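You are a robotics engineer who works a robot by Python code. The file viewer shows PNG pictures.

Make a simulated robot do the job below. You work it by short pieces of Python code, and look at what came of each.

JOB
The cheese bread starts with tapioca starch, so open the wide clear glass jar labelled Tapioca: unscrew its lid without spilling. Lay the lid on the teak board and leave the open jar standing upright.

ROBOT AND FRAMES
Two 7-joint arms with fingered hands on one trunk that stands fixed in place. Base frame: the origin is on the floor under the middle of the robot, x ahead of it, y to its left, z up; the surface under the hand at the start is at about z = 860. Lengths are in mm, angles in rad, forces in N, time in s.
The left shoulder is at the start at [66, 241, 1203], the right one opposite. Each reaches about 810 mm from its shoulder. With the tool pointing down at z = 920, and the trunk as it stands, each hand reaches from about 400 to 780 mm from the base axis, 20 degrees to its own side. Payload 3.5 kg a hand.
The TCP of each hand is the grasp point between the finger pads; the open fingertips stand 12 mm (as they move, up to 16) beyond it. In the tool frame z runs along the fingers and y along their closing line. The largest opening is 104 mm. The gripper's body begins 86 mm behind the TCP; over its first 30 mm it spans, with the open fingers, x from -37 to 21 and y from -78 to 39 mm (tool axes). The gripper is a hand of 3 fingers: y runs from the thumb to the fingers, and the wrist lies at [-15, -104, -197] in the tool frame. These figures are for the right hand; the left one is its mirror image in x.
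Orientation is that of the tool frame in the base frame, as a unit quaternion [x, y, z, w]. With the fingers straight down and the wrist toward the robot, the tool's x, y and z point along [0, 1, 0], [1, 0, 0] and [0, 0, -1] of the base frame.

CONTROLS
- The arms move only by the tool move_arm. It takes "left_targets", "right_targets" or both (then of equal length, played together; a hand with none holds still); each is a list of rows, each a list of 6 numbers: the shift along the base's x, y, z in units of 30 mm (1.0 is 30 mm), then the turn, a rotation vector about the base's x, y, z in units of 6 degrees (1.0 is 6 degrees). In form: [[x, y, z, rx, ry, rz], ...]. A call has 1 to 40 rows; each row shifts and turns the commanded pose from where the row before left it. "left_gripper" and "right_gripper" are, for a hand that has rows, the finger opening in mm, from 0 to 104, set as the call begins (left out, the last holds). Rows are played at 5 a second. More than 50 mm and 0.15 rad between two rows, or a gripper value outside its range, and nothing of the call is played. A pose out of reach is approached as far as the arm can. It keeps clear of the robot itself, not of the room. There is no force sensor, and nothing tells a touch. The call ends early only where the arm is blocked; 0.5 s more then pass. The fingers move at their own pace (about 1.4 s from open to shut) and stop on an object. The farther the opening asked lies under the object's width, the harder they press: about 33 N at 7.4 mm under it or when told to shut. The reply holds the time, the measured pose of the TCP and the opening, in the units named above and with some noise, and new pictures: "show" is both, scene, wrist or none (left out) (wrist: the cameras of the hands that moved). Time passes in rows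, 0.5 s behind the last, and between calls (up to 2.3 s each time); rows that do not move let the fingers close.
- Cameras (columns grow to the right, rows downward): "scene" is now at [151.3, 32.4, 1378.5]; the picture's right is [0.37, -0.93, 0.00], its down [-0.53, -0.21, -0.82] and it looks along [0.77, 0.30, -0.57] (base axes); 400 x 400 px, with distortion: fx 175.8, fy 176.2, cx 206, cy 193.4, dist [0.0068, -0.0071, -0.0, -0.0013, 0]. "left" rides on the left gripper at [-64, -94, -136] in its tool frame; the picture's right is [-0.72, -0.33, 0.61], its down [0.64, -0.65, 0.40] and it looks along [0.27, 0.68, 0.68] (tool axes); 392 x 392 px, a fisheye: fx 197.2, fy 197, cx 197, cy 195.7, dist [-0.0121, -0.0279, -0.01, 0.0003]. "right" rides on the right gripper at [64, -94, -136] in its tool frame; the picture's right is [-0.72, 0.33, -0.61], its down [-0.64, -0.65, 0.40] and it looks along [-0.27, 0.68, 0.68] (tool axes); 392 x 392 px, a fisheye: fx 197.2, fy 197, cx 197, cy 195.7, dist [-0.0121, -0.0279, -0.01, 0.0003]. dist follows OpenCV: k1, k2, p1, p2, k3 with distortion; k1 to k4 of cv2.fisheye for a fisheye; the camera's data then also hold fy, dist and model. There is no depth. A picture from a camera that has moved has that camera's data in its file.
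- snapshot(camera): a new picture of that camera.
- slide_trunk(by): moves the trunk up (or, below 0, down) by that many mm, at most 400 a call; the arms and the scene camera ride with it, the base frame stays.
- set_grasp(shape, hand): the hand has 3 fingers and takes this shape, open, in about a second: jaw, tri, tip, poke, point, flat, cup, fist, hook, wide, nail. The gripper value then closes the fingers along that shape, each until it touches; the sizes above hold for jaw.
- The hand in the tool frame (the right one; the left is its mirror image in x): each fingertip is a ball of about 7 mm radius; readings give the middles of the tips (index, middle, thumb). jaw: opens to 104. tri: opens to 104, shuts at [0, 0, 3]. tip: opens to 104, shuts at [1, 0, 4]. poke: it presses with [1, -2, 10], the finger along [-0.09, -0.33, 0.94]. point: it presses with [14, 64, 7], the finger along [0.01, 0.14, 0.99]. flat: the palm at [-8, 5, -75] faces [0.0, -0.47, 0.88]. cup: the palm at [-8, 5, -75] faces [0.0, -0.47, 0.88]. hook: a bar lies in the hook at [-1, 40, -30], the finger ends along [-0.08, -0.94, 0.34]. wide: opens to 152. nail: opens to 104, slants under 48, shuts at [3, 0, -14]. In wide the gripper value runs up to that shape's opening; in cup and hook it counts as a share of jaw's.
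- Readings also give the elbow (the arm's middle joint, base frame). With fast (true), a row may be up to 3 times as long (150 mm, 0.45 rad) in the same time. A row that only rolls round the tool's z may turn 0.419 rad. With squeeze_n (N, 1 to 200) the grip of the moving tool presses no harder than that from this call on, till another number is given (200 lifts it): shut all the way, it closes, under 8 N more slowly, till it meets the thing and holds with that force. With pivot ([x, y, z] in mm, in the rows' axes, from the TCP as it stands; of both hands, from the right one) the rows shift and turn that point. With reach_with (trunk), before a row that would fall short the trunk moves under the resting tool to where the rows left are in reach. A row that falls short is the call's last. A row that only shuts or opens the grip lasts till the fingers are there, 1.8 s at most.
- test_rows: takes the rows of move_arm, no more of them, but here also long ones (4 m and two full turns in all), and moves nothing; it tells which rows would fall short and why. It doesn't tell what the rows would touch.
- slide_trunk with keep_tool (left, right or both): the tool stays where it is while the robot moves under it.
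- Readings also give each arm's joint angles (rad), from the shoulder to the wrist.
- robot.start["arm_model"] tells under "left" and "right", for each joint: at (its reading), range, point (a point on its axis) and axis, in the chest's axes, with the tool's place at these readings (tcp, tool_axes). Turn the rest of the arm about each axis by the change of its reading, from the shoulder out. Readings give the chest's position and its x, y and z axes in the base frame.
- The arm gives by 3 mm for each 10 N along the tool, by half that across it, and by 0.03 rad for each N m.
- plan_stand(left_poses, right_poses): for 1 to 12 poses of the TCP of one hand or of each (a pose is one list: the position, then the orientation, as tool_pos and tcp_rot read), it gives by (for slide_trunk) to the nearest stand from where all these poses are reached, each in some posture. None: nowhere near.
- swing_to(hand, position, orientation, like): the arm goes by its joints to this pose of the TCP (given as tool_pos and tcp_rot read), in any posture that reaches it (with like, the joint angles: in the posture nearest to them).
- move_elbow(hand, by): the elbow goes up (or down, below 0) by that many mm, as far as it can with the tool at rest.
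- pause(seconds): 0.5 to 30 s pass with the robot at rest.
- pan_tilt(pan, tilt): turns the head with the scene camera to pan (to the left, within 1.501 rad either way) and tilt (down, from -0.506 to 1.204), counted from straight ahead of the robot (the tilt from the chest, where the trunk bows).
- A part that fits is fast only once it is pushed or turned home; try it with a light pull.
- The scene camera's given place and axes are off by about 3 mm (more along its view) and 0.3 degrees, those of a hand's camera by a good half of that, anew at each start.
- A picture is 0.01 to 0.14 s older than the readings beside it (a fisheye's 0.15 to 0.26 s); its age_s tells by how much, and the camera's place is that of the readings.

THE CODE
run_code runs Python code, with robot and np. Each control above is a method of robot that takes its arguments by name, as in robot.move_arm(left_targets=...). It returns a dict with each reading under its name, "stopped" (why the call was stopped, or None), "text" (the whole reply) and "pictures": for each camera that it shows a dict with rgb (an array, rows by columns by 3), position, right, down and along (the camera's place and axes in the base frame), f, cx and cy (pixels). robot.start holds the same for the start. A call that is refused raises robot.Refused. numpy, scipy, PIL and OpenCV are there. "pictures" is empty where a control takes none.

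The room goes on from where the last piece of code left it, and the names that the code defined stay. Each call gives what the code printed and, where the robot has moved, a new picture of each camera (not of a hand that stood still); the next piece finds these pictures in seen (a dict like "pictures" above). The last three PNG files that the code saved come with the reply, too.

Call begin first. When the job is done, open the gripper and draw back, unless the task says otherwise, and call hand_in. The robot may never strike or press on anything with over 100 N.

Request:
begin()

```text
The code runs in /workdir/runs/start0.
time: 0.0
left_tool_pos: [395.5, 405.7, 1189.3]
left_tcp_rot: [0.707, 0.707, 0.0, 0.0]
left_grip_width: 103.6
left_shape: jaw
left_fingertips: [[-5.9, 58.3, 2.9], [10.8, 59.3, 4.1], [1.0, -59.1, 2.2]]
left_joint angles: [1.004, 1.258, 0.007, 2.086, 1.415, -1.93, 0.522]
left_elbow: [157.7, 528.2, 1166.1]
right_tool_pos: [511.8, -9.5, 1223.8]
right_tcp_rot: [0.707, 0.708, 0.001, 0.0]
right_grip_width: 103.5
right_shape: jaw
right_fingertips: [[6.1, 57.9, 3.6], [-11.1, 59.2, 4.6], [-0.1, -59.0, 2.3]]
right_joint angles: [2.037, 0.204, -1.265, 1.527, -1.888, 1.787, -1.899]
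right_elbow: [347.1, -274.9, 1310.5]
trunk travel left (down, up): [-300.0, 454.0]
chest position: [45.7, 0.6, 1205.7]
chest axes: [[0.9919, -0.0002, -0.1273], [0.0002, 1.0, 0.0], [0.1273, 0.0, 0.9919]]
head pan, tilt: [0.375, 0.602]
at 0 s; pictures: scene, right, left
```

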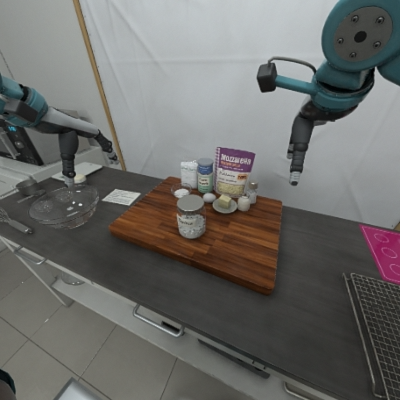

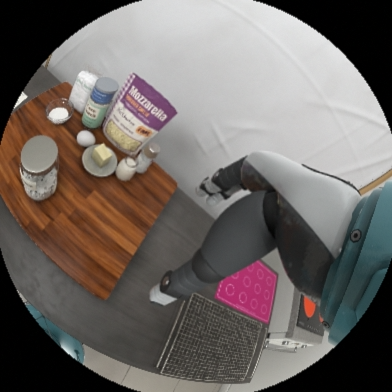

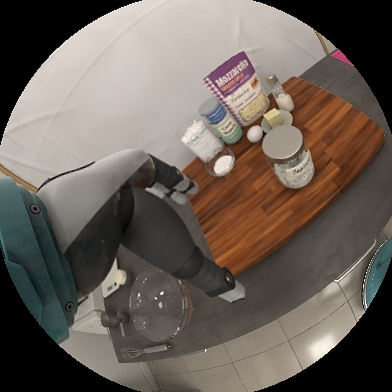

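```python
from PIL import Image
import cv2, json
S=robot.start
print(S.keys())
for k,p in S['pictures'].items():
    print(k,{a:b for a,b in p.items() if a!='rgb'})
print(json.dumps(S['arm_model'],default=str))
def crop(p,box,name,s=4):
    im=Image.fromarray(np.asarray(p['rgb']).astype(np.uint8)).crop(box)
    im=im.resize((im.width*s,im.height*s),Image.BICUBIC); im.save(name)
P0=S['pictures']
crop(P0['scene'],(100,130,300,310),'a.png',5)
crop(P0['left'],(170,40,390,260),'b.png',4)
crop(P0['right'],(0,50,220,270),'c.png',4)
```

```text
dict_keys(['stopped', 'text', 'time', 'left_tool_pos', 'left_tcp_rot', 'left_grip_width', 'left_shape', 'left_fingertips', 'left_joint angles', 'left_elbow', 'right_tool_pos', 'right_tcp_rot', 'right_grip_width', 'right_shape', 'right_fingertips', 'right_joint angles', 'right_elbow', 'trunk travel left (down, up)', 'chest position', 'chest axes', 'head pan, tilt', 'pictures', 'arm_model'])
scene {'position': array([ 151.3,   32.4, 1378.5]), 'right': array([ 0.3669, -0.9303,  0.    ]), 'down': array([-0.5266, -0.2077, -0.8243]), 'along': array([ 0.7668,  0.3025, -0.5661]), 'f': 175.8, 'cx': 206.0, 'cy': 193.4, 'fy': 176.2, 'dist': array([ 0.0068, -0.0071, -0.    , -0.0013,  0.    ]), 'model': 'radial', 'age_s': 0.024}
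right {'position': array([ 418.1,   54.1, 1360. ]), 'right': array([ 0.3267, -0.7188,  0.6137]), 'down': array([-0.6531, -0.641 , -0.4031]), 'along': array([ 0.6832, -0.2691, -0.6789]), 'f': 197.2, 'cx': 197.0, 'cy': 195.7, 'fy': 197.0, 'dist': array([-0.0121, -0.0279, -0.01  ,  0.0003]), 'model': 'fisheye', 'age_s': 0.181}
left {'position': array([ 301.6,  342.5, 1325.7]), 'right': array([-0.3266, -0.719 , -0.6136]), 'down': array([-0.6529,  0.6409, -0.4035]), 'along': array([ 0.6834,  0.2689, -0.6787]), 'f': 197.2, 'cx': 197.0, 'cy': 195.7, 'fy': 197.0, 'dist': array([-0.0121, -0.0279, -0.01  ,  0.0003]), 'model': 'fisheye', 'age_s': 0.248}
{"left": {"at": [1.00374, 1.25908, 0.00768, 2.08532, 1.41633, -1.93033, 0.5215], "range": [[-1.15192, 2.96706], [-0.40143, 2.56563], [-2.56563, 2.56563], [0.03491, 2.51327], [-2.86234, 2.86234], [-2.00713, 2.00713], [-3.00197, 3.00197]], "point": [[20.0, 173.5, 0.0], [20.0, 240.5, 0.0], [43.4, 326.6, -14.9], [113.3, 527.7, -25.3], [157.1, 509.9, 55.5], [220.5, 421.7, 210.5], [258.9, 421.7, 171.1]], "axis": [[0.0, -1.0, 0.0], [0.5371, 0.0, 0.8435], [-0.2587, -0.9518, 0.1647], [0.8069, -0.3067, -0.5048], [-0.3349, 0.4663, -0.8187], [-0.3565, -0.8671, -0.348], [-0.6986, 0.0001, 0.7155]], "slides": [false, false, false, false, false, false, false], "tcp": [349.2, 406.6, 28.1], "tool_axes": [[0.0001, 1.0, 0.0], [0.9919, -0.0001, 0.1274], [0.1274, 0.0, -0.9919]]}, "right": {"at": [2.03767, 0.20368, -1.26536, 1.52751, -1.88862, 1.78809, -1.89892], "range": [[-1.15192, 2.96706], [-0.40143, 2.56563], [-2.56563, 2.56563], [0.03491, 2.51327], [-2.86234, 2.86234], [-2.00713, 2.00713], [-3.00197, 3.00197]], "point": [[20.0, -173.5, 0.0], [20.0, -240.5, 0.0], [99.1, -258.8, 39.9], [284.8, -274.7, 143.1], [316.5, -199.3, 188.7], [330.7, -24.3, 259.5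], [369.1, -24.3, 220.2]], "axis": [[0.0, -1.0, 0.0], [0.4501, 0.0, -0.893], [0.8745, -0.2023, 0.4408], [-0.4836, -0.2945, 0.8243], [0.0747, 0.9244, 0.3741], [-0.6773, 0.3224, -0.6613], [0.6986, 0.0, -0.7155]], "slides": [false, false, false, false, false, false, false], "tcp": [459.4, -9.2, 77.2], "tool_axes": [[0.0001, 1.0, 0.0001], [0.9919, -0.0001, 0.1273], [0.1273, 0.0001, -0.9919]]}}
at 0 s; pictures: a.png, b.png, c.png
```

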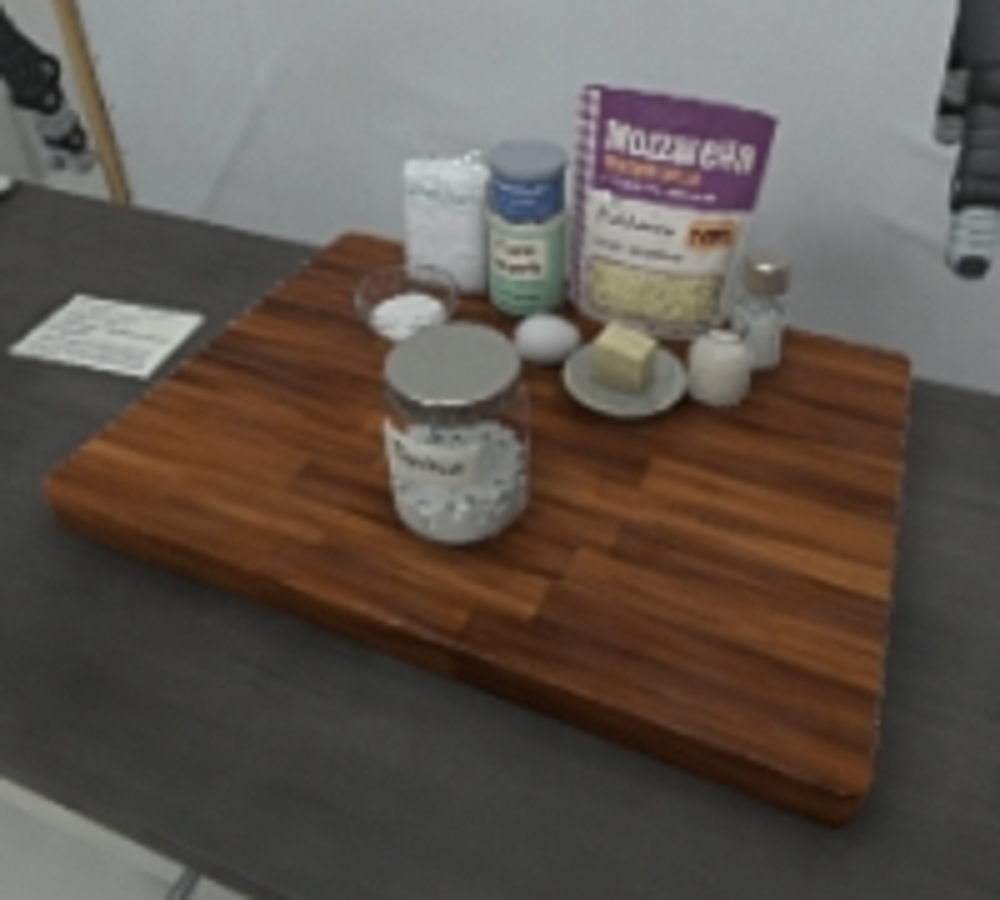

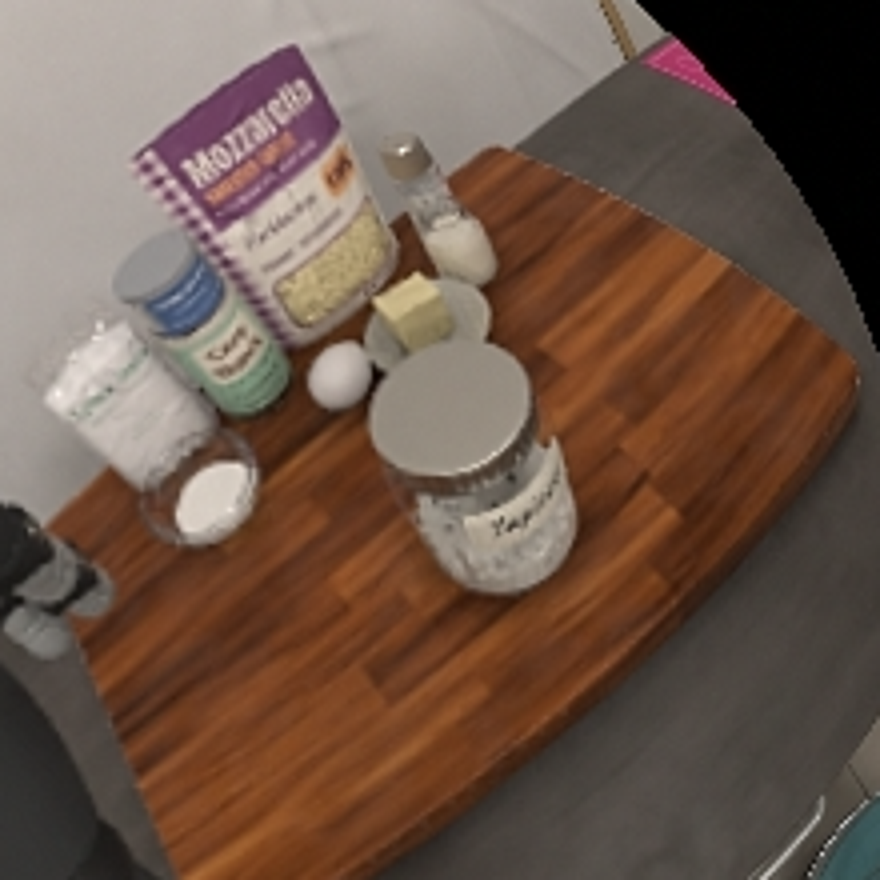

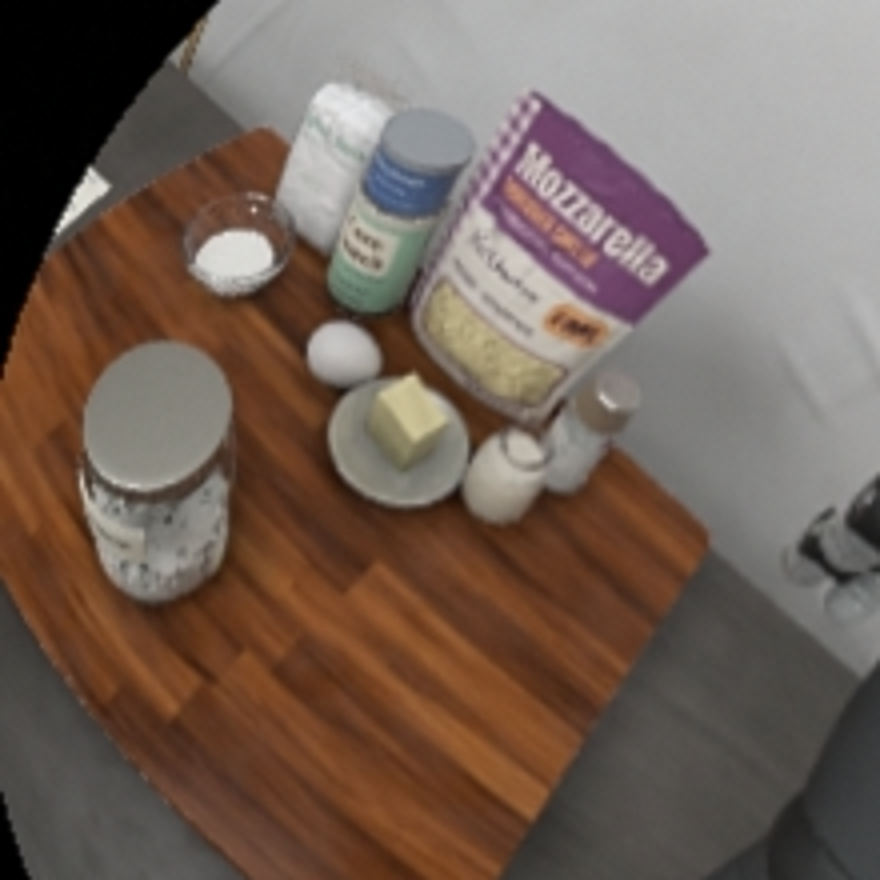

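```python
from scipy.spatial.transform import Rotation as Rot
from scipy.optimize import least_squares
from PIL import ImageDraw
np.set_printoptions(precision=3,suppress=True,linewidth=160)
def KK(p): return np.array([[p['f'],0,p['cx']],[0,p['fy'],p['cy']],[0,0,1.]])
def RR(p): return np.array([p['right'],p['down'],p['along']])
def ray(p,uv):
    a=np.array(uv,float).reshape(-1,1,2)
    if p['model']=='fisheye': n=cv2.fisheye.undistortPoints(a,KK(p),np.array(p['dist'],float))
    else: n=cv2.undistortPoints(a,KK(p),np.array(p['dist'],float))
    n=n.reshape(-1,2); d=np.c_[n,np.ones(len(n))]@RR(p)
    d/=np.linalg.norm(d,axis=1)[:,None]
    return d[0] if len(d)==1 else d
def proj(p,X):
    X=np.atleast_2d(np.array(X,float)); c=(X-p['position'])@RR(p).T
    if p['model']=='fisheye':
        r=np.hypot(c[:,0],c[:,1]); th=np.arctan2(r,c[:,2]); k=p['dist']
        td=th*(1+k[0]*th**2+k[1]*th**4+k[2]*th**6+k[3]*th**8)
        return np.c_[p['f']*td*c[:,0]/r+p['cx'],p['fy']*td*c[:,1]/r+p['cy']]
    return cv2.projectPoints(c.reshape(-1,1,3),np.zeros(3),np.zeros(3),KK(p),np.array(p['dist'],float))[0].reshape(-1,2)
def tri(obs):
    A=np.zeros((3,3));b=np.zeros(3)
    for p,uv in obs:
        d=ray(p,uv);M=np.eye(3)-np.outer(d,d);A+=M;b+=M@p['position']
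    X=np.linalg.solve(A,b)
    return X,[np.round(proj(p,X)[0]-uv,1) for p,uv in obs]
def onz(p,uv,z):
    d=ray(p,uv);return p['position']+d*(z-p['position'][2])/d[2]
sc=lambda u,v:(100+(u+.5)/5-.5,130+(v+.5)/5-.5)
lf=lambda u,v:(170+(u+.5)/4-.5,40+(v+.5)/4-.5)
rt=lambda u,v:(0+(u+.5)/4-.5,50+(v+.5)/4-.5)
print('lid',tri([(P0['scene'],sc(453,364)),(P0['left'],lf(451,408)),(P0['right'],rt(158,414))]))
print('far right',tri([(P0['scene'],sc(908,355)),(P0['left'],lf(497,146)),(P0['right'],rt(710,535))]))
print('near right',tri([(P0['scene'],sc(860,795)),(P0['left'],lf(858,365))]))
print('far left',tri([(P0['scene'],sc(347,233)),(P0['right'],rt(268,128))]))
print('egg',tri([(P0['scene'],sc(547,339)),(P0['left'],lf(340,375)),(P0['right'],rt(344,354))]))
print('cornstarch',tri([(P0['scene'],sc(527,158)),(P0['left'],lf(155,265)),(P0['right'],rt(427,140))]))
print('bag',tri([(P0['scene'],sc(776,119)),(P0['left'],lf(296,45)),(P0['right'],rt(710,251))]))
print('bag',tri([(P0['scene'],sc(586,87)),(P0['left'],lf(134,158)),(P0['right'],rt(530,91))]))
```

```text
lid (array([ 557.145,  247.613, 1027.71 ]), [array([0.1, 0.4]), array([-0.3, -0.4]), array([-0.2, -0.4])])
far right (array([849.731, -46.017, 912.452]), [array([-0.6,  0.2]), array([-0.4, -0.3]), array([0.5, 0.6])])
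near right (array([442.566, -41.54 , 904.778]), [array([ 0.2, -0.3]), array([0.2, 0.3])])
far left (array([869.416, 532.376, 905.65 ]), [array([0.4, 0.4]), array([-0.2, -0.7])])
egg (array([732.274, 248.666, 931.038]), [array([-0.2,  0.1]), array([ 0.3, -0. ]), array([ 0.3, -0.4])])
cornstarch (array([ 803.003,  294.772, 1061.873]), [array([-0.2,  0.4]), array([ 0.2, -0.1]), array([ 0.4, -0.7])])
bag (array([ 826.663,   96.082, 1117.608]), [array([-0.4,  0.4]), array([-0.1, -0.3]), array([0.5, 0. ])])
bag (array([ 823.32 ,  251.645, 1125.164]), [array([-0.5,  0.1]), array([0.5, 0.1]), array([ 0.8, -0.2])])
at 0 s; pictures: none, as the robot has not moved
```

```python
def circ(c,r,n=72):
    t=np.linspace(0,2*np.pi,n); return np.c_[c[0]+r*np.cos(t),c[1]+r*np.sin(t),np.full(n,c[2])]
def over(p,curves,center=None,half=35,s=10,pts=None):
    uv=proj(p,center)[0]; box=(int(uv[0]-half),int(uv[1]-half),int(uv[0]-half)+2*half,int(uv[1]-half)+2*half)
    im=Image.fromarray(np.asarray(p['rgb']).astype(np.uint8)).crop(box); im=im.resize((im.width*s,im.height*s),Image.BICUBIC)
    d=ImageDraw.Draw(im)
    cols=['red','lime','cyan','yellow','magenta','orange']
    for i,c in enumerate(curves):
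        q=(proj(p,c)-box[:2]+.5)*s-.5
        for a in q: d.ellipse([a[0]-1,a[1]-1,a[0]+1,a[1]+1],fill=cols[i%6])
    return im
def row(ims,name):
    W=sum(i.width for i in ims);H=max(i.height for i in ims);o=Image.new('RGB',(W,H));x=0
    for i in ims:o.paste(i,(x,0));x+=i.width
    o.save(name)
for k,f,pts in [('scene',sc,[(385,365),(521,362),(453,322),(453,405)]),('left',lf,[(370,415),(531,398),(455,341),(445,477)]),('right',rt,[(84,430),(233,405),(165,342),(140,489)])]:
    print(k,[np.linalg.norm(onz(P0[k],f(*q),1027.7)[:2]-[557.1,247.6]).round(1) for q in pts])
J=np.array([557.1,247.6])
cs=[circ([*J,1027.7],42.5),circ([*J,1012],42.5),circ([*J,990],47),circ([*J,912],47)]
row([over(P0[k],cs,[*J,975],half=35,s=9) for k in ['scene','left','right']],'a.png')
row([over(P0[k],[],[*J,975],half=35,s=9) for k in ['scene','left','right']],'b.png')
```

```text
scene [np.float64(45.0), np.float64(44.3), np.float64(50.8), np.float64(39.3)]
left [np.float64(44.8), np.float64(43.0), np.float64(44.6), np.float64(42.4)]
right [np.float64(44.3), np.float64(43.1), np.float64(44.3), np.float64(42.1)]
at 0 s; pictures: a.png, b.png
```

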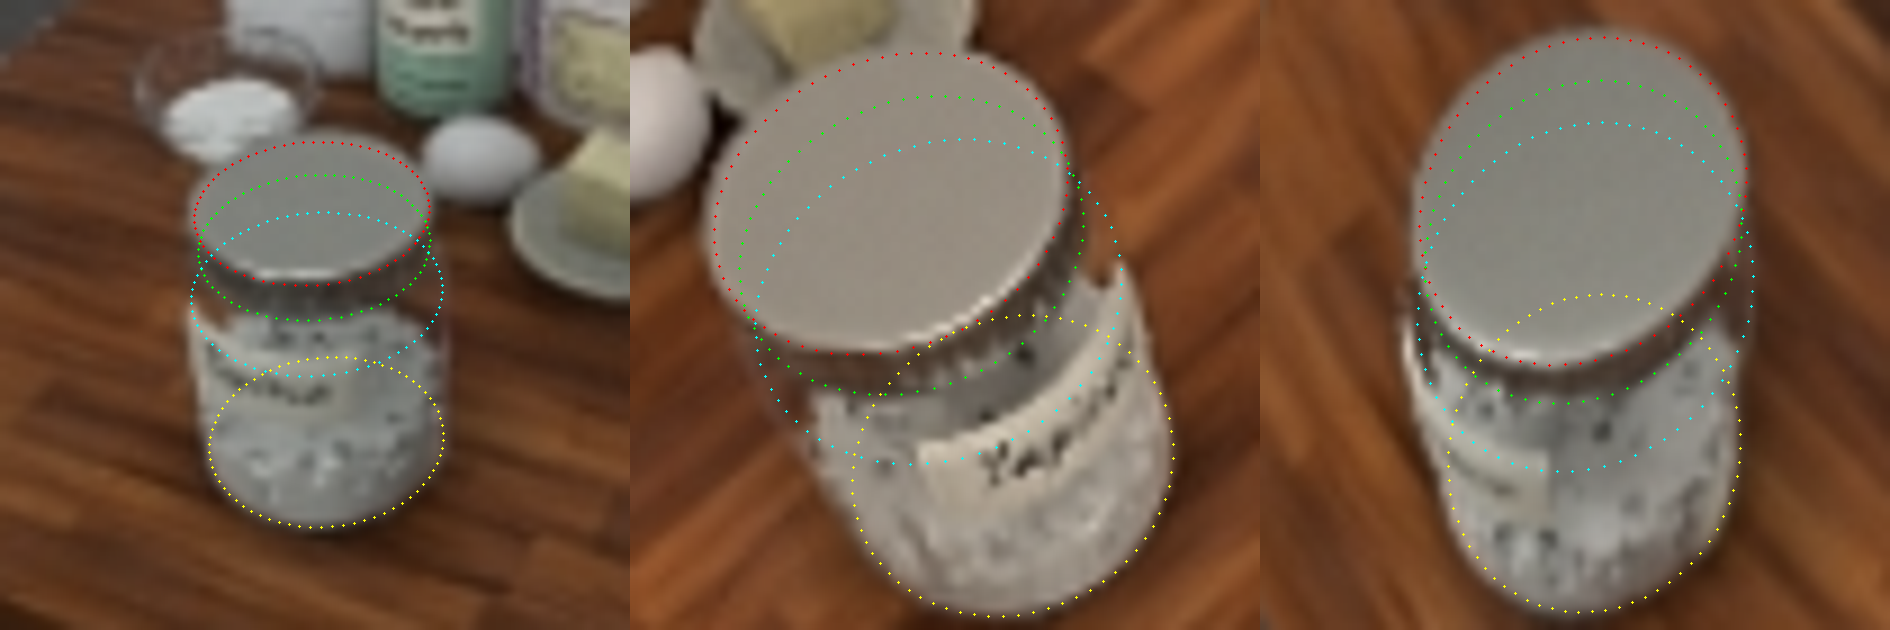

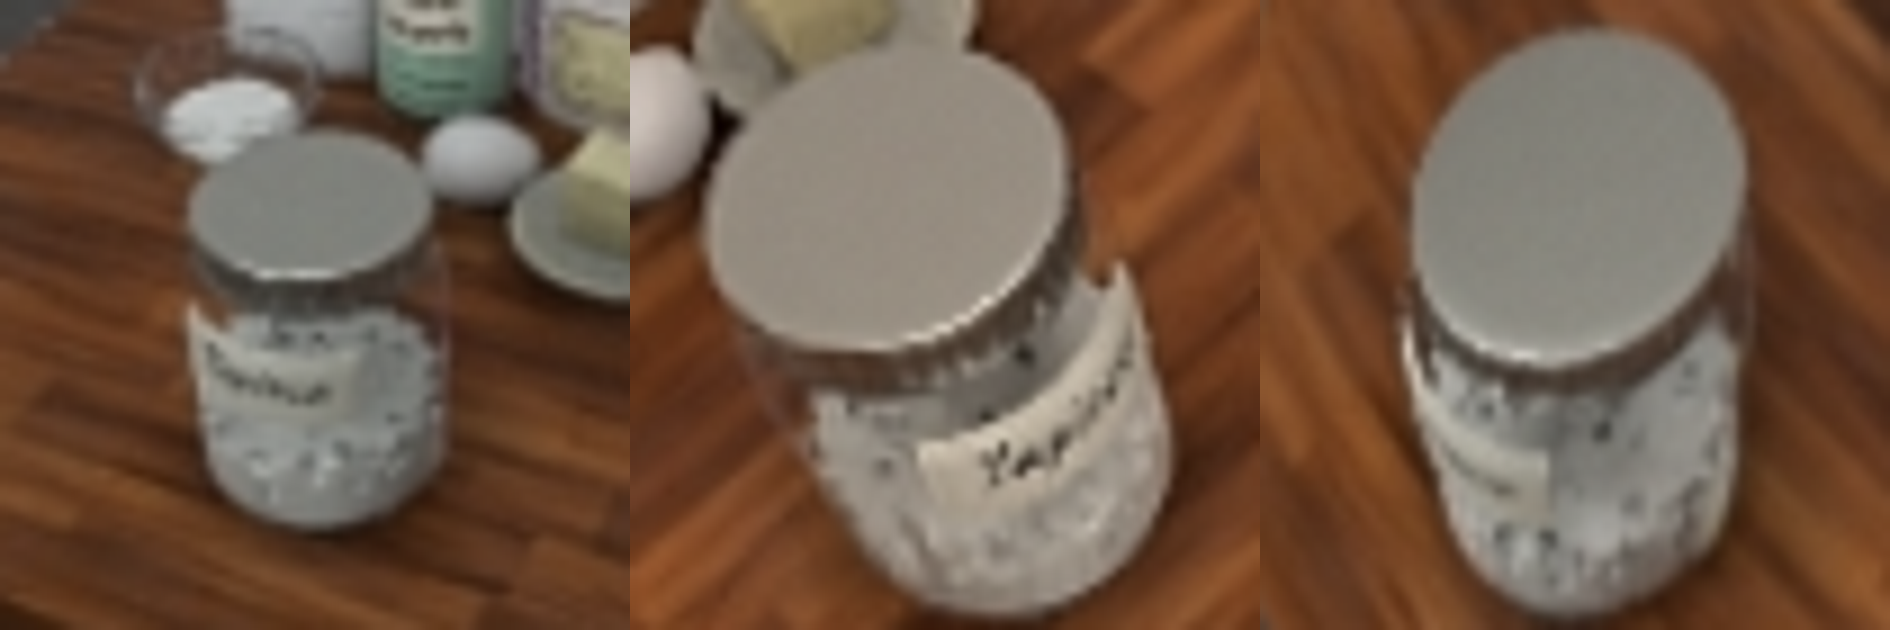

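```python
print('butter top',tri([(P0['scene'],sc(625,340)),(P0['left'],lf(408,293)),(P0['right'],rt(411,402))]))
for q in [(564,378),(625,416),(687,380),(590,408)]: print('plate',onz(P0['scene'],sc(*q),918))
print('jug',tri([(P0['scene'],sc(722,338)),(P0['right'],rt(524,450))]))
print('bowl',tri([(P0['scene'],sc(407,317)),(P0['left'],lf(213,502)),(P0['right'],rt(234,260))]))
print('near left',onz(P0['scene'],sc(48,485),905))
def Rside(az,pitch):
    a=np.radians(az);p=np.radians(pitch)
    z=np.array([np.cos(a)*np.cos(p),np.sin(a)*np.cos(p),-np.sin(p)]);y=np.array([np.sin(a),-np.cos(a),0]);x=np.cross(y,z)
    return Rot.from_matrix(np.c_[x,y,z])
Rdown0=Rot.from_matrix(np.array([[0,1,0],[1,0,0],[0,0,-1.]]).T)
def Rdown(yaw): return Rot.from_euler('z',yaw,degrees=True)*Rdown0
last=S
def pose(h,r=None):
    r=r or last
    return np.array(r[h+'_tool_pos'],float),Rot.from_quat(r[h+'_tcp_rot'])
def mkrows(p0,R0,p1,R1,step=25,ang=6,n=None):
    dp=np.array(p1,float)-p0; rv=(R1*R0.inv()).as_rotvec(degrees=True)
    n=n or max(1,int(np.ceil(max(np.linalg.norm(dp)/step,np.linalg.norm(rv)/ang))))
    return [list(map(float,np.r_[dp/n/30,rv/n/6]))]*n
print(robot.plan_stand(left_poses=[[*J,1020,*Rdown(y).as_quat()] for y in (-90,-60,-30,0,30,60)],right_poses=[[*J,955,*Rside(90,20).as_quat()]]*6))
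p,R=pose('right')
rows=mkrows(p,R,[540,60,1060],Rside(90,20),n=20)+mkrows(np.array([540,60,1060.]),Rside(90,20),[*J,955],Rside(90,20),n=10)
print(robot.test_rows(right_targets=rows)['text'])
p,R=pose('left')
for y in (-120,-90,-60,60,90,120):
    rows=mkrows(p,R,[*J,1100],Rdown(0),n=5)+mkrows(np.r_[J,1100],Rdown(0),[*J,1020],Rdown(0),n=3)+[[0,0,0,0,0,np.sign(y)*10/6]]*(abs(y)//10)
    print(y,robot.test_rows(left_targets=rows)['text'])
```

```text
butter top (array([715.539, 175.711, 962.449]), [array([-0.4, -0.2]), array([-0.,  0.]), array([0.4, 0.6])])
plate [703.4   221.189 918.   ]
plate [675.441 159.404 918.   ]
plate [738.804 124.021 918.   ]
plate [674.515 188.488 918.   ]
jug (array([751.494, 102.576, 958.709]), [array([-0.1, -0. ]), array([0.2, 0.1])])
bowl (array([729.825, 383.648, 921.981]), [array([0.1, 0.1]), array([0.5, 0.2]), array([ 0.1, -0.7])])
near left [457.734 540.621 905.   ]
{'stopped': None, 'text': 'by: -200.0', 'by': -200.0, 'pictures': {}}
every row is in reach
right fingertips at the last pose, as now bent (base frame): [[614.0, 254.0, 959.0], [615.0, 249.0, 943.0], [497.0, 251.0, 954.0]]
-120 every row is in reach
left fingertips at the last pose, as now bent (base frame): [[523.0, 201.0, 1017.0], [537.0, 192.0, 1016.0], [587.0, 300.0, 1018.0]]
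-90 every row is in reach
left fingertips at the last pose, as now bent (base frame): [[551.0, 191.0, 1017.0], [568.0, 190.0, 1016.0], [557.0, 308.0, 1018.0]]
-60 every row is in reach
left fingertips at the last pose, as now bent (base frame): [[581.0, 195.0, 1017.0], [596.0, 203.0, 1016.0], [528.0, 300.0, 1018.0]]
60 every row is in reach
left fingertips at the last pose, as now bent (base frame): [[591.0, 296.0, 1017.0], [577.0, 305.0, 1016.0], [528.0, 197.0, 1018.0]]
90 every row is in reach
left fingertips at the last pose, as now bent (base frame): [[563.0, 307.0, 1017.0], [546.0, 308.0, 1016.0], [557.0, 190.0, 1018.0]]
120 every row is in reach
left fingertips at the last pose, as now bent (base frame): [[533.0, 302.0, 1017.0], [518.0, 294.0, 1016.0], [587.0, 197.0, 1018.0]]
at 0 s; pictures: scene
```

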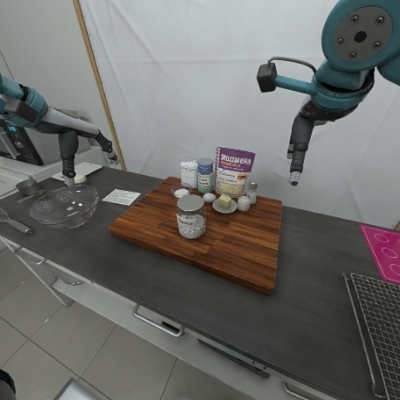

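```python
AM=S['arm_model']
def fk(h,q,r=None):
    r=r or last; m=AM[h]
    R=np.eye(3);t=np.zeros(3);pts=[]
    for i in range(7):
        a=np.array(m['axis'][i]);a=a/np.linalg.norm(a);p=np.array(m['point'][i])
        pts.append(R@p+t)
        Ri=Rot.from_rotvec(a*(q[i]-m['at'][i])).as_matrix()
        t=R@(p-Ri@p)+t;R=R@Ri
    tcp=R@np.array(m['tcp'])+t; Rt=R@np.array(m['tool_axes']).T
    C=np.array(r['chest axes']).T;c=np.array(r['chest position'])
    return C@tcp+c,Rot.from_matrix(C@Rt),np.array(pts)@C.T+c
for h in ('left','right'):
    p,R,pts=fk(h,S[h+'_joint angles']);print(p,R.as_quat(),pts)
def ik(h,p,R,q0,w=1.0):
    rg=np.array(AM[h]['range']);q0=np.clip(q0,rg[:,0]+.02,rg[:,1]-.02)
    def f(q):
        a,B,_=fk(h,q);return np.r_[a-p,200*(B*R.inv()).as_rotvec(),w*(q-q0)]
    s=least_squares(f,q0,bounds=(rg[:,0]+.01,rg[:,1]-.01));return s.x,np.linalg.norm(s.fun[:6])
def simpath(h,q,p,R,rows):
    out=[]
    for r in rows:
        p=p+np.array(r[:3])*30;R=Rot.from_rotvec(np.array(r[3:])*6,degrees=True)*R
        q,e=ik(h,p,R,q);out.append((q,e))
    return out
p,R=pose('right')
rows=mkrows(p,R,[540,60,1060],Rside(90,20),n=20)+mkrows(np.array([540,60,1060.]),Rside(90,20),[*J,955],Rside(90,20),n=10)
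o=simpath('right',np.array(S['right_joint angles']),p,R,rows)
for q,e in o[::3]+o[-1:]: print(q,round(e,2),fk('right',q)[2][[3,5]].ravel())
p,R=pose('left')
for y in (-120,120):
    rows=mkrows(p,R,[*J,1100],Rdown(0),n=5)+mkrows(np.r_[J,1100],Rdown(0),[*J,1020],Rdown(0),n=3)+[[0,0,0,0,0,np.sign(y)*10/6]]*(abs(y)//10)
    o=simpath('left',np.array(S['left_joint angles']),p,R,rows)
    print(y)
    for q,e in o[7::2]: print(q,round(e,2),fk('left',q)[2][[3,5]].ravel())
```

```text
[ 396.029  406.862 1188.986] [0.707 0.707 0.    0.   ] [[  65.573  174.096 1203.154]
 [  65.586  241.096 1203.154]
 [  86.993  327.161 1185.342]
 [ 155.229  528.171 1165.995]
 [ 208.946  510.291 1240.556]
 [ 291.451  421.969 1386.217]
 [ 324.556  421.965 1342.272]]
[ 511.308   -8.578 1223.644] [ 0.707  0.707  0.    -0.001] [[  65.503 -172.904 1203.154]
 [  65.49  -239.904 1203.154]
 [ 149.039 -258.248 1232.603]
 [ 346.413 -274.256 1311.203]
 [ 383.755 -198.912 1352.418]
 [ 407.049  -23.973 1420.93 ]
 [ 440.093  -23.906 1377.028]]
[ 2.001  0.235 -1.251  1.57  -1.899  1.745 -1.861] 0.0 [ 348.831 -283.75  1300.969  408.525  -33.526 1411.347]
[ 1.885  0.317 -1.214  1.685 -1.943  1.613 -1.749] 0.0 [ 353.442 -308.374 1267.711  412.813  -58.269 1378.533]
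[ 1.756  0.393 -1.184  1.784 -2.01   1.462 -1.652] 0.0 [ 353.17  -330.778 1230.618  417.095  -80.924 1339.454]
[ 1.614  0.458 -1.16   1.861 -2.099  1.291 -1.568] 0.0 [ 347.588 -349.617 1190.681  421.371 -100.385 1294.597]
[ 1.458  0.506 -1.139  1.906 -2.207  1.102 -1.496] 0.0 [ 336.812 -363.283 1148.986  425.638 -115.654 1244.638]
[ 1.291  0.529 -1.114  1.912 -2.326  0.896 -1.435] 0.0 [ 321.47  -369.92  1106.498  429.895 -125.872 1190.426]
[ 1.119  0.519 -1.08   1.871 -2.44   0.675 -1.393] 0.0 [ 302.498 -367.665 1064.312  434.14  -130.35  1132.952]
[ 1.029  0.383 -1.081  1.75  -2.573  0.591 -1.374] 0.0 [ 300.545 -329.235 1034.209  438.973  -92.956 1092.255]
[ 0.989  0.197 -1.103  1.562 -2.696  0.545 -1.373] 0.0 [ 302.12  -273.938 1017.087  444.103  -36.676 1060.755]
[ 0.967  0.004 -1.119  1.313 -2.791  0.453 -1.381] 0.0 [ 298.322 -215.444 1010.895  449.232   19.605 1029.256]
[ 0.967 -0.137 -1.124  1.094 -2.838  0.358 -1.39 ] 0.0 [ 293.428 -173.004 1015.163  452.652   57.125 1008.256]
-120
[ 1.06   0.713 -0.644  1.885  0.739 -1.652  0.689] 0.0 [ 271.704  425.301 1078.994  452.679  262.682 1217.316]
[ 1.046  0.761 -0.595  1.815  0.965 -1.503  0.312] 0.0 [ 262.555  437.322 1082.614  464.14   297.501 1217.317]
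[ 1.065  0.756 -0.565  1.682  1.197 -1.463 -0.113] 0.0 [ 265.407  436.837 1086.583  486.822  326.303 1217.314]
[ 1.124  0.706 -0.56   1.496  1.387 -1.539 -0.537] 0.0 [ 279.93   425.066 1093.41   517.986  345.609 1217.305]
[ 1.218  0.625 -0.588  1.271  1.505 -1.69  -0.932] 0.0 [ 301.85   404.733 1107.054  553.871  353.091 1217.295]
[ 1.337  0.524 -0.649  1.011  1.548 -1.867 -1.316] 0.0 [ 326.109  377.066 1129.169  590.149  347.847 1217.284]
[ 1.5    0.423 -0.852  0.707  1.613 -1.997 -1.73 ] 0.01 [ 347.733  345.142 1165.707  622.437  330.514 1217.273]
120
[ 1.06   0.713 -0.644  1.885  0.739 -1.652  0.689] 0.0 [ 271.704  425.301 1078.994  452.679  262.682 1217.316]
[ 1.093  0.622 -0.694  1.881  0.546 -1.86   0.997] 0.0 [ 288.528  401.968 1075.679  453.818  226.047 1217.311]
[ 1.256  0.608 -0.923  1.804  0.565 -1.997  1.402] 0.01 [ 308.668  394.475 1107.138  467.42   192.013 1217.3  ]
[ 1.585  0.603 -1.367  1.665  0.88  -1.997  1.914] 0.01 [ 328.964  389.018 1178.966  491.842  164.671 1217.287]
[ 1.769  0.502 -1.632  1.475  1.155 -1.997  2.266] 0.0 [ 343.339  360.943 1221.165  524.14   147.338 1217.277]
[ 1.861  0.384 -1.807  1.246  1.41  -1.997  2.519] 0.0 [ 353.018  328.183 1243.572  560.418  142.102 1217.27 ]
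[ 1.906  0.265 -1.972  0.982  1.672 -1.997  2.705] 0.0 [ 359.606  294.49  1253.522  596.299  149.592 1217.266]
at 0 s; pictures: none, as the robot has not moved
```

```python
cmd={h:pose(h,S) for h in ('left','right')}
def rep(r,hs=('left','right')):
    global last
    last={**last,**r}
    print('t',r.get('time'),'stopped',r['stopped'])
    for h in hs:
        p,R=pose(h); 
        print(h,p,'dp',p-cmd[h][0],'dR',(R*cmd[h][1].inv()).as_rotvec(degrees=True),'w',last[h+'_grip_width'],'tips',last[h+'_fingertips'],'\n   q',last[h+'_joint angles'],'elbow',last[h+'_elbow'])
def go(h,p,R=None,grip=None,step=20,ang=5,n=None,hold=0,**kw):
    p0,R0=cmd[h]; R=R if R is not None else R0; p=np.array(p,float)
    rows=mkrows(p0,R0,p,R,step,ang,n)+[[0]*6]*hold
    a={h+'_targets':rows}
    if grip is not None:a[h+'_gripper']=grip
    r=robot.move_arm(**a,**kw)
    cmd[h]=(p,R); rep(r,(h,))
    if r['stopped']: print(r['text']); cmd[h]=pose(h)
    return r
RS=Rside(90,15)
r=go('right',[550,70,1030],RS,ang=4.5)
r=robot.set_grasp(shape='wide',hand='right');rep(r,('right',));print(r['text'])
```

```text
t 3.9 stopped None
right [ 549.5   70.  1031.3] dp [-0.5  0.   1.3] dR [ 0.117 -0.019  0.292] w 103.5 tips [[6.1, 57.9, 3.6], [-11.1, 59.2, 4.6], [-0.1, -59.0, 2.3]] 
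   q [0.986, 0.463, -1.084, 1.735, -2.522, 0.422, -1.388] elbow [288.0, -347.5, 1030.1]
t 4.8 stopped None
right [ 549.3   70.4 1031.1] dp [-0.7  0.4  1.1] dR [ 0.117 -0.019  0.292] w 148.8 tips [[5.6, 82.9, -13.8], [-10.9, 82.2, -11.7], [-1.1, -82.9, -14.3]] 
   q [0.986, 0.463, -1.082, 1.735, -2.524, 0.426, -1.386] elbow [288.0, -347.5, 1030.1]
time: 4.8
left_tool_pos: [395.4, 405.7, 1189.3]
left_tcp_rot: [0.707, 0.707, 0.0, 0.0]
left_grip_width: 103.6
left_shape: jaw
left_fingertips: [[-5.9, 58.3, 2.9], [10.8, 59.3, 4.1], [1.0, -59.1, 2.2]]
left_joint angles: [1.004, 1.258, 0.007, 2.086, 1.415, -1.93, 0.522]
left_elbow: [157.7, 528.2, 1166.1]
right_tool_pos: [549.3, 70.4, 1031.1]
right_tcp_rot: [0.559, 0.562, 0.43, -0.432]
right_grip_width: 148.8
right_shape: wide
right_fingertips: [[5.6, 82.9, -13.8], [-10.9, 82.2, -11.7], [-1.1, -82.9, -14.3]]
right_joint angles: [0.986, 0.463, -1.082, 1.735, -2.524, 0.426, -1.386]
right_elbow: [288.0, -347.5, 1030.1]
trunk travel left (down, up): [-300.0, 454.0]
chest position: [45.7, 0.6, 1205.7]
chest axes: [[0.9919, 0.0, -0.1273], [0.0, 1.0, 0.0], [0.1273, 0.0, 0.9919]]
head pan, tilt: [0.375, 0.602]
at 5 s; pictures: scene, right
```

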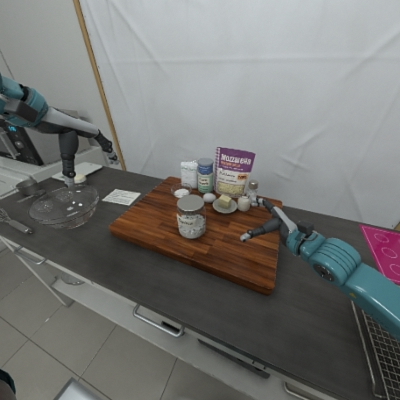

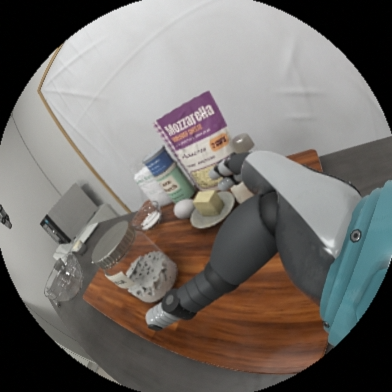

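```python
r=go('right',[556,130,965],RS,grip=128,hold=2)
r=go('left',[J[0],J[1],1110],Rdown(-60),ang=5,hold=1)
P1={k:robot.snapshot(camera=k)['pictures'][k] for k in ('scene','left','right')}
cs=[circ([*J,1027.7],44),circ([*J,1012],44),circ([*J,990],48),circ([*J,912],48)]
row([over(P1['scene'],cs,[*J,975],half=40,s=8),over(P1['left'],cs,[*J,1000],half=64,s=5),over(P1['right'],cs,[*J,975],half=80,s=4)],'a.png')
```

```text
t 6.4 stopped None
right [555.5 132.2 966.2] dp [-0.5  2.2  1.2] dR [ 0.117 -0.019  0.292] w 127.8 tips [[6.1, 71.4, -4.8], [-11.8, 70.2, -2.9], [0.2, -70.5, -5.0]] 
   q [0.883, 0.229, -1.079, 1.463, -2.618, 0.314, -1.494] elbow [280.8, -284.6, 993.9]
t 9.6 stopped None
left [ 557.9  249.  1109.9] dp [ 0.8  1.4 -0.1] dR [ 0.059 -0.221  0.018] w 103.6 tips [[-5.9, 58.3, 2.9], [10.8, 59.3, 4.1], [1.0, -59.1, 2.2]] 
   q [1.337, 0.674, -0.562, 1.431, 1.435, -1.691, -0.469] elbow [305.9, 413.7, 1140.7]
at 10 s; pictures: scene, right, left, a.png
```

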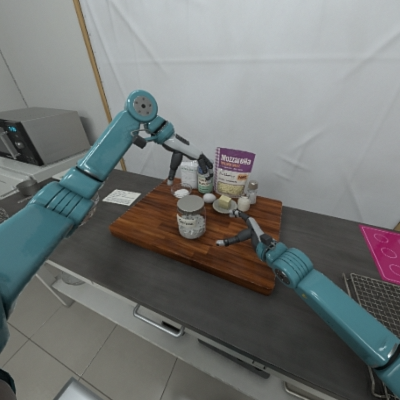

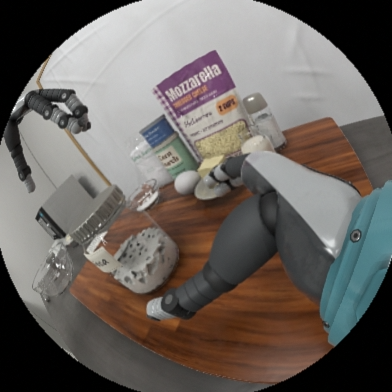

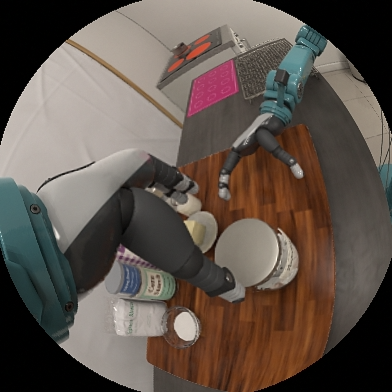

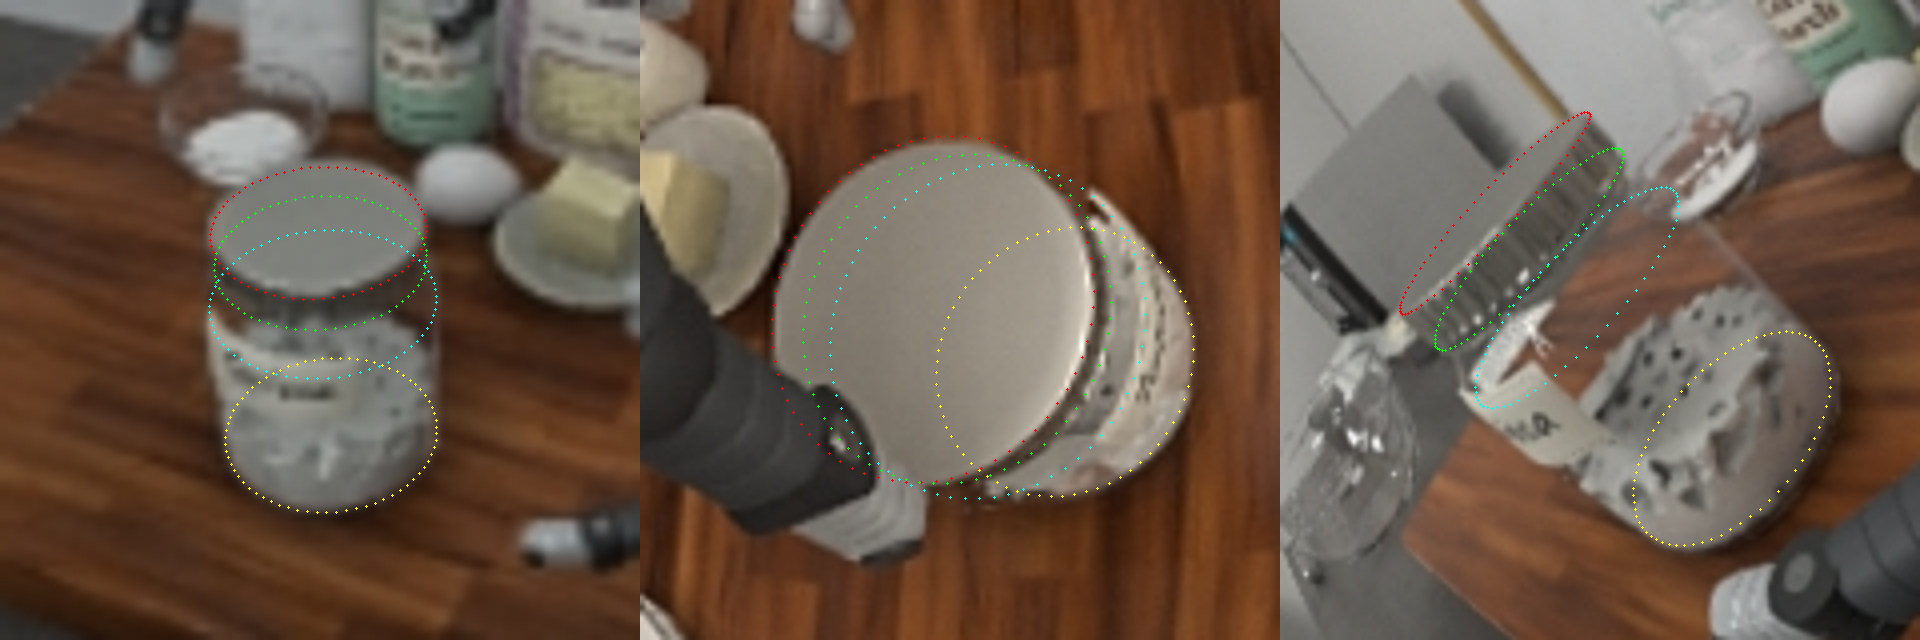

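```python
J=np.array([557.3,248.3])
def tool(h,X):
    p,R=pose(h);return p+R.apply(np.array(X,float))
t=np.linspace(0,2*np.pi,90)
cs=[tool('right',np.c_[0*t,49*np.cos(t),49*np.sin(t)]),tool('right',last['right_fingertips']),tool('right',np.c_[0*t,49*np.cos(t),-15+49*np.sin(t)])]
row([over(P1['left'],cs,tool('right',[0,0,-50]),half=60,s=8),over(P1['scene'],cs,tool('right',[0,0,-50]),half=48,s=10)],'a.png')
```

```text
at 10 s; pictures: a.png
```

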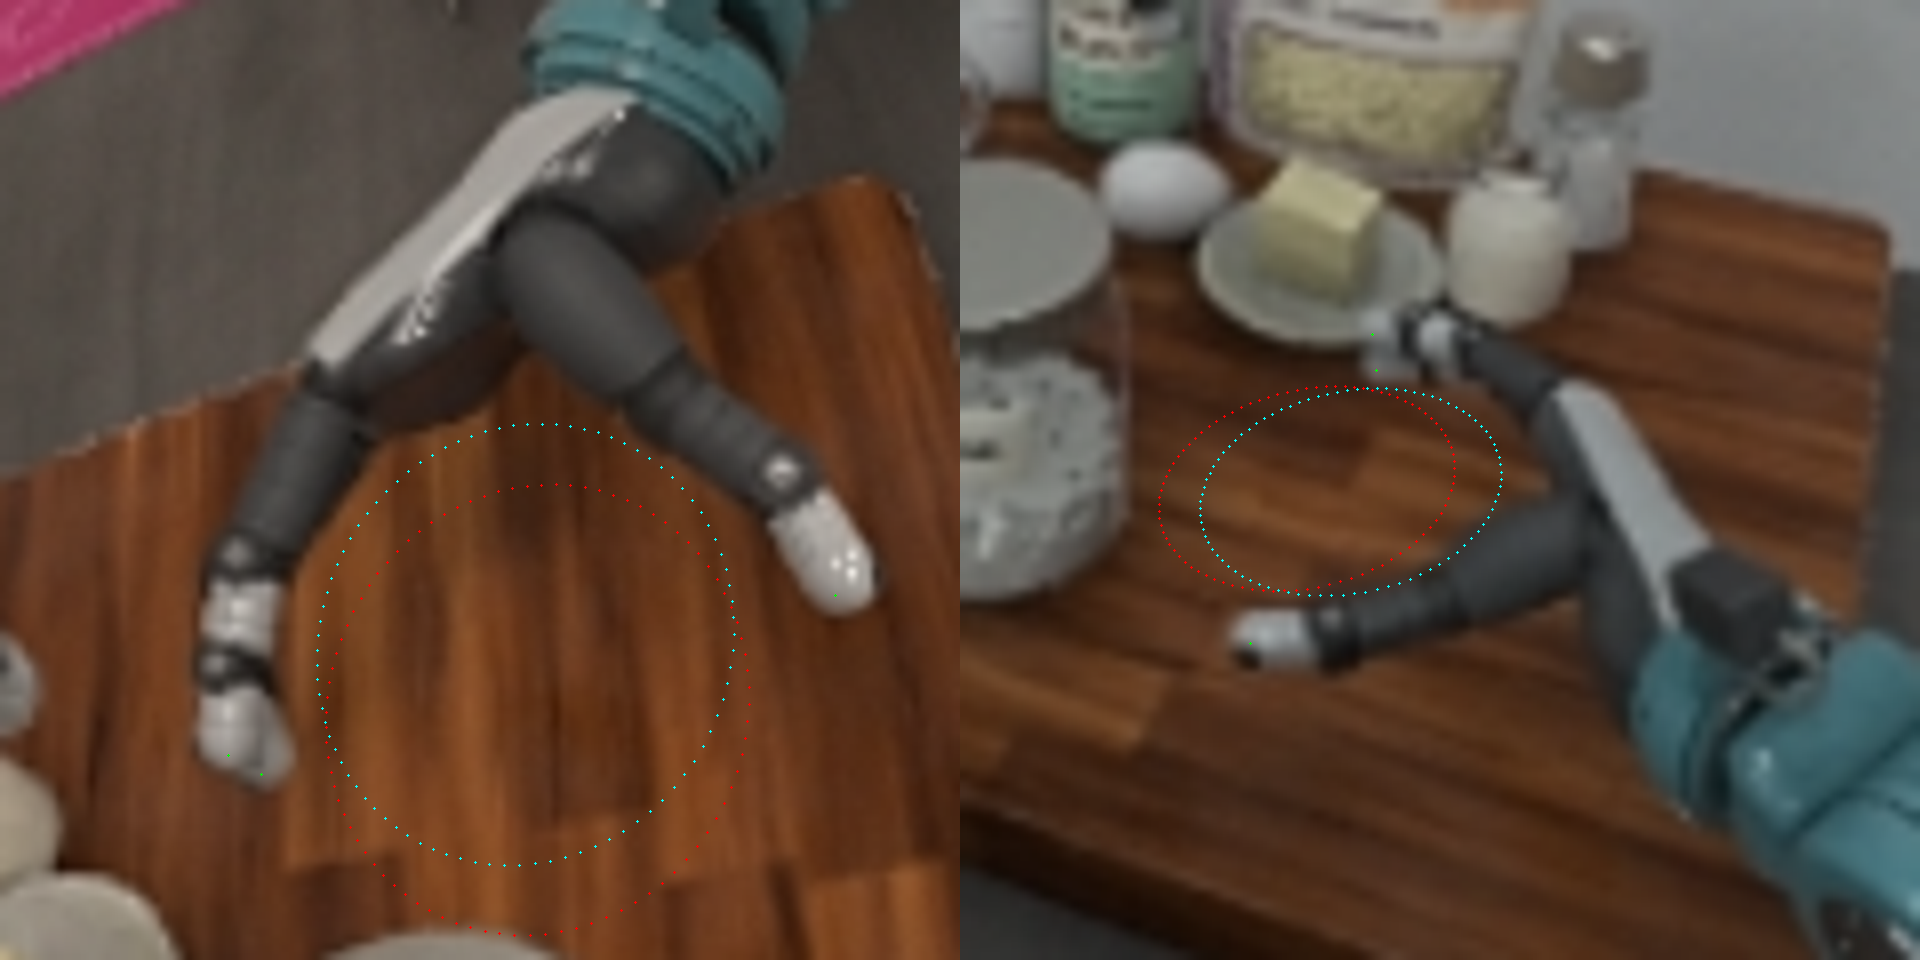

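```python
r=go('right',[J[0],190,958],RS,step=15)
r=go('right',[J[0],J[1]+3,957],RS,step=8,hold=1)
def snap(): return {k:robot.snapshot(camera=k)['pictures'][k] for k in ('scene','left','right')}
def show(P,name='a.png',lines=True):
    cs=[circ([*J,1027.7],44),circ([*J,1011],44),circ([*J,957],49),circ([*J,912],48)] if lines else []
    row([over(P['scene'],cs,[*J,985],half=40,s=8),over(P['left'],cs,[*J,1000],half=80,s=4),over(P['right'],cs,[*J,985],half=106,s=3)],name)
P2=snap();show(P2)
```

```text
t 11.1 stopped None
right [555.6 193.5 958.3] dp [-1.7  3.5  0.3] dR [-0.045 -0.084  0.242] w 127.3 tips [[6.1, 71.4, -4.8], [-10.8, 72.2, -3.1], [0.2, -70.5, -5.0]] 
   q [0.873, 0.024, -1.058, 1.271, -2.707, 0.3, -1.513] elbow [279.5, -221.4, 991.4]
t 13.1 stopped None
right [557.7 252.4 957.9] dp [0.4 1.1 0.9] dR [ 0.117 -0.019  0.292] w 127.3 tips [[6.1, 71.4, -4.8], [-10.8, 72.2, -3.1], [0.2, -70.5, -5.0]] 
   q [0.93, -0.164, -1.086, 1.04, -2.834, 0.248, -1.408] elbow [284.8, -165.1, 1009.0]
at 13 s; pictures: scene, right, a.png
```

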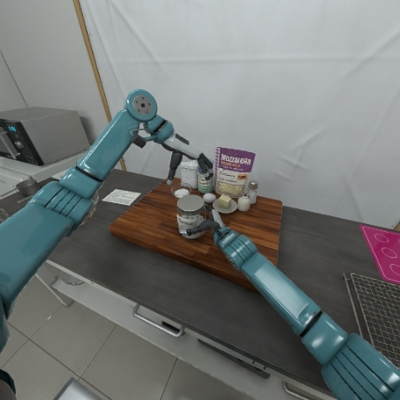

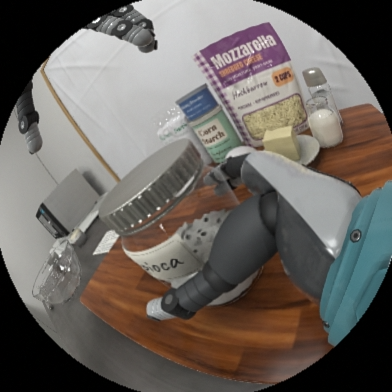

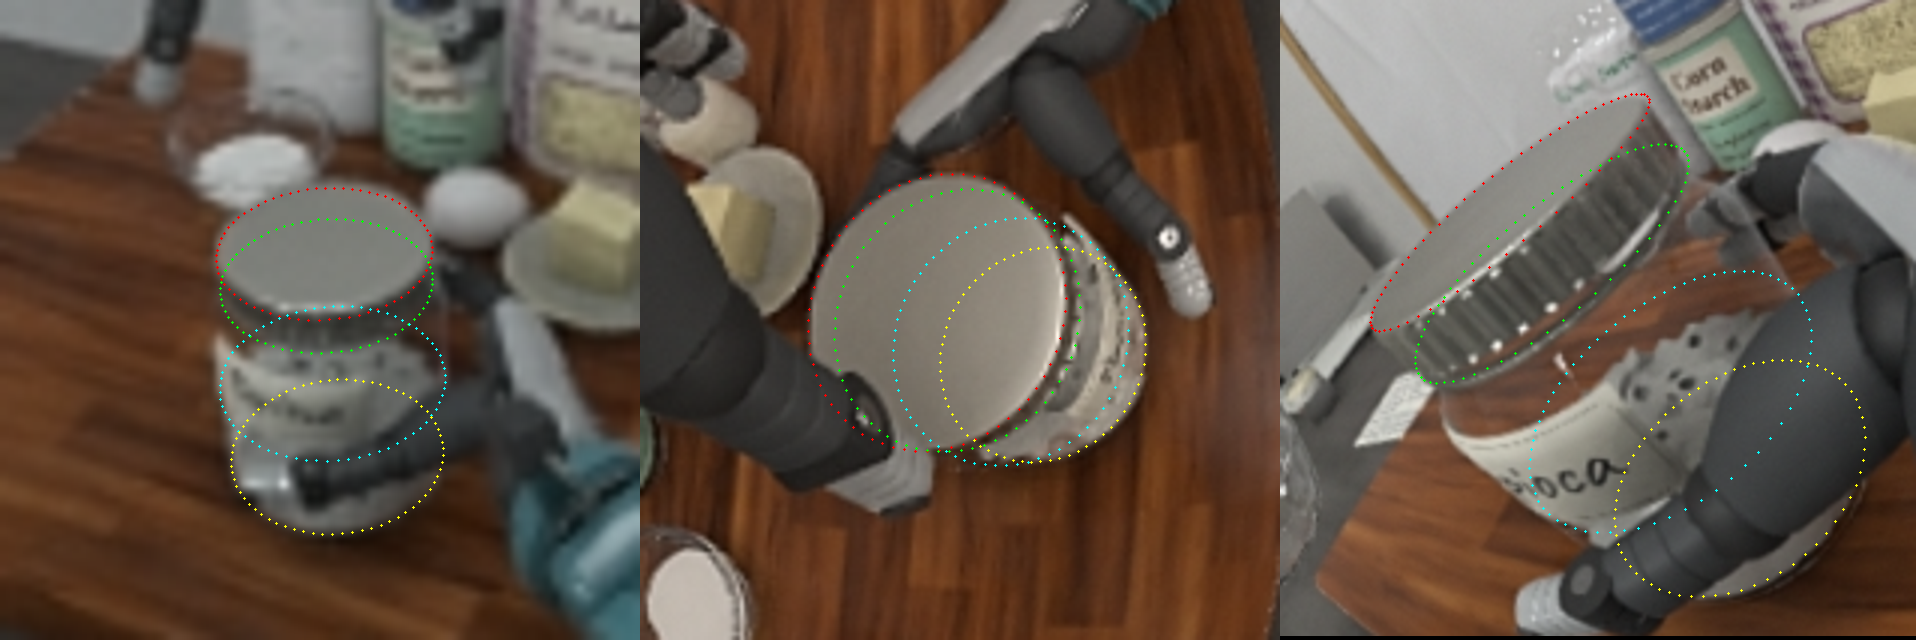

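```python
def grip(h,w,**kw):
    r=robot.move_arm(**{h+'_targets':[[0]*6],h+'_gripper':w},**kw);rep(r,(h,));return r
r=grip('right',108)
r=grip('right',80,squeeze_n=6)
P2=snap();show(P2)
```

```text
t 14.6 stopped None
right [558.5 252.2 957.9] dp [1.2 0.9 0.9] dR [0.117 0.079 0.163] w 99.9 tips [[5.2, 61.3, 2.4], [-10.3, 55.3, 4.4], [-1.3, -59.4, 1.8]] 
   q [0.93, -0.161, -1.086, 1.044, -2.833, 0.25, -1.407] elbow [286.0, -169.7, 1009.9]
t 15.2 stopped None
right [556.2 252.  957. ] dp [-1.1  0.7  0. ] dR [ 0.068 -0.099  0.129] w 102.9 tips [[5.2, 61.3, 2.4], [-11.2, 56.4, 4.4], [0.3, -58.9, 2.1]] 
   q [0.927, -0.162, -1.084, 1.044, -2.836, 0.25, -1.408] elbow [283.2, -169.1, 1009.2]
at 15 s; pictures: scene, right, a.png
```

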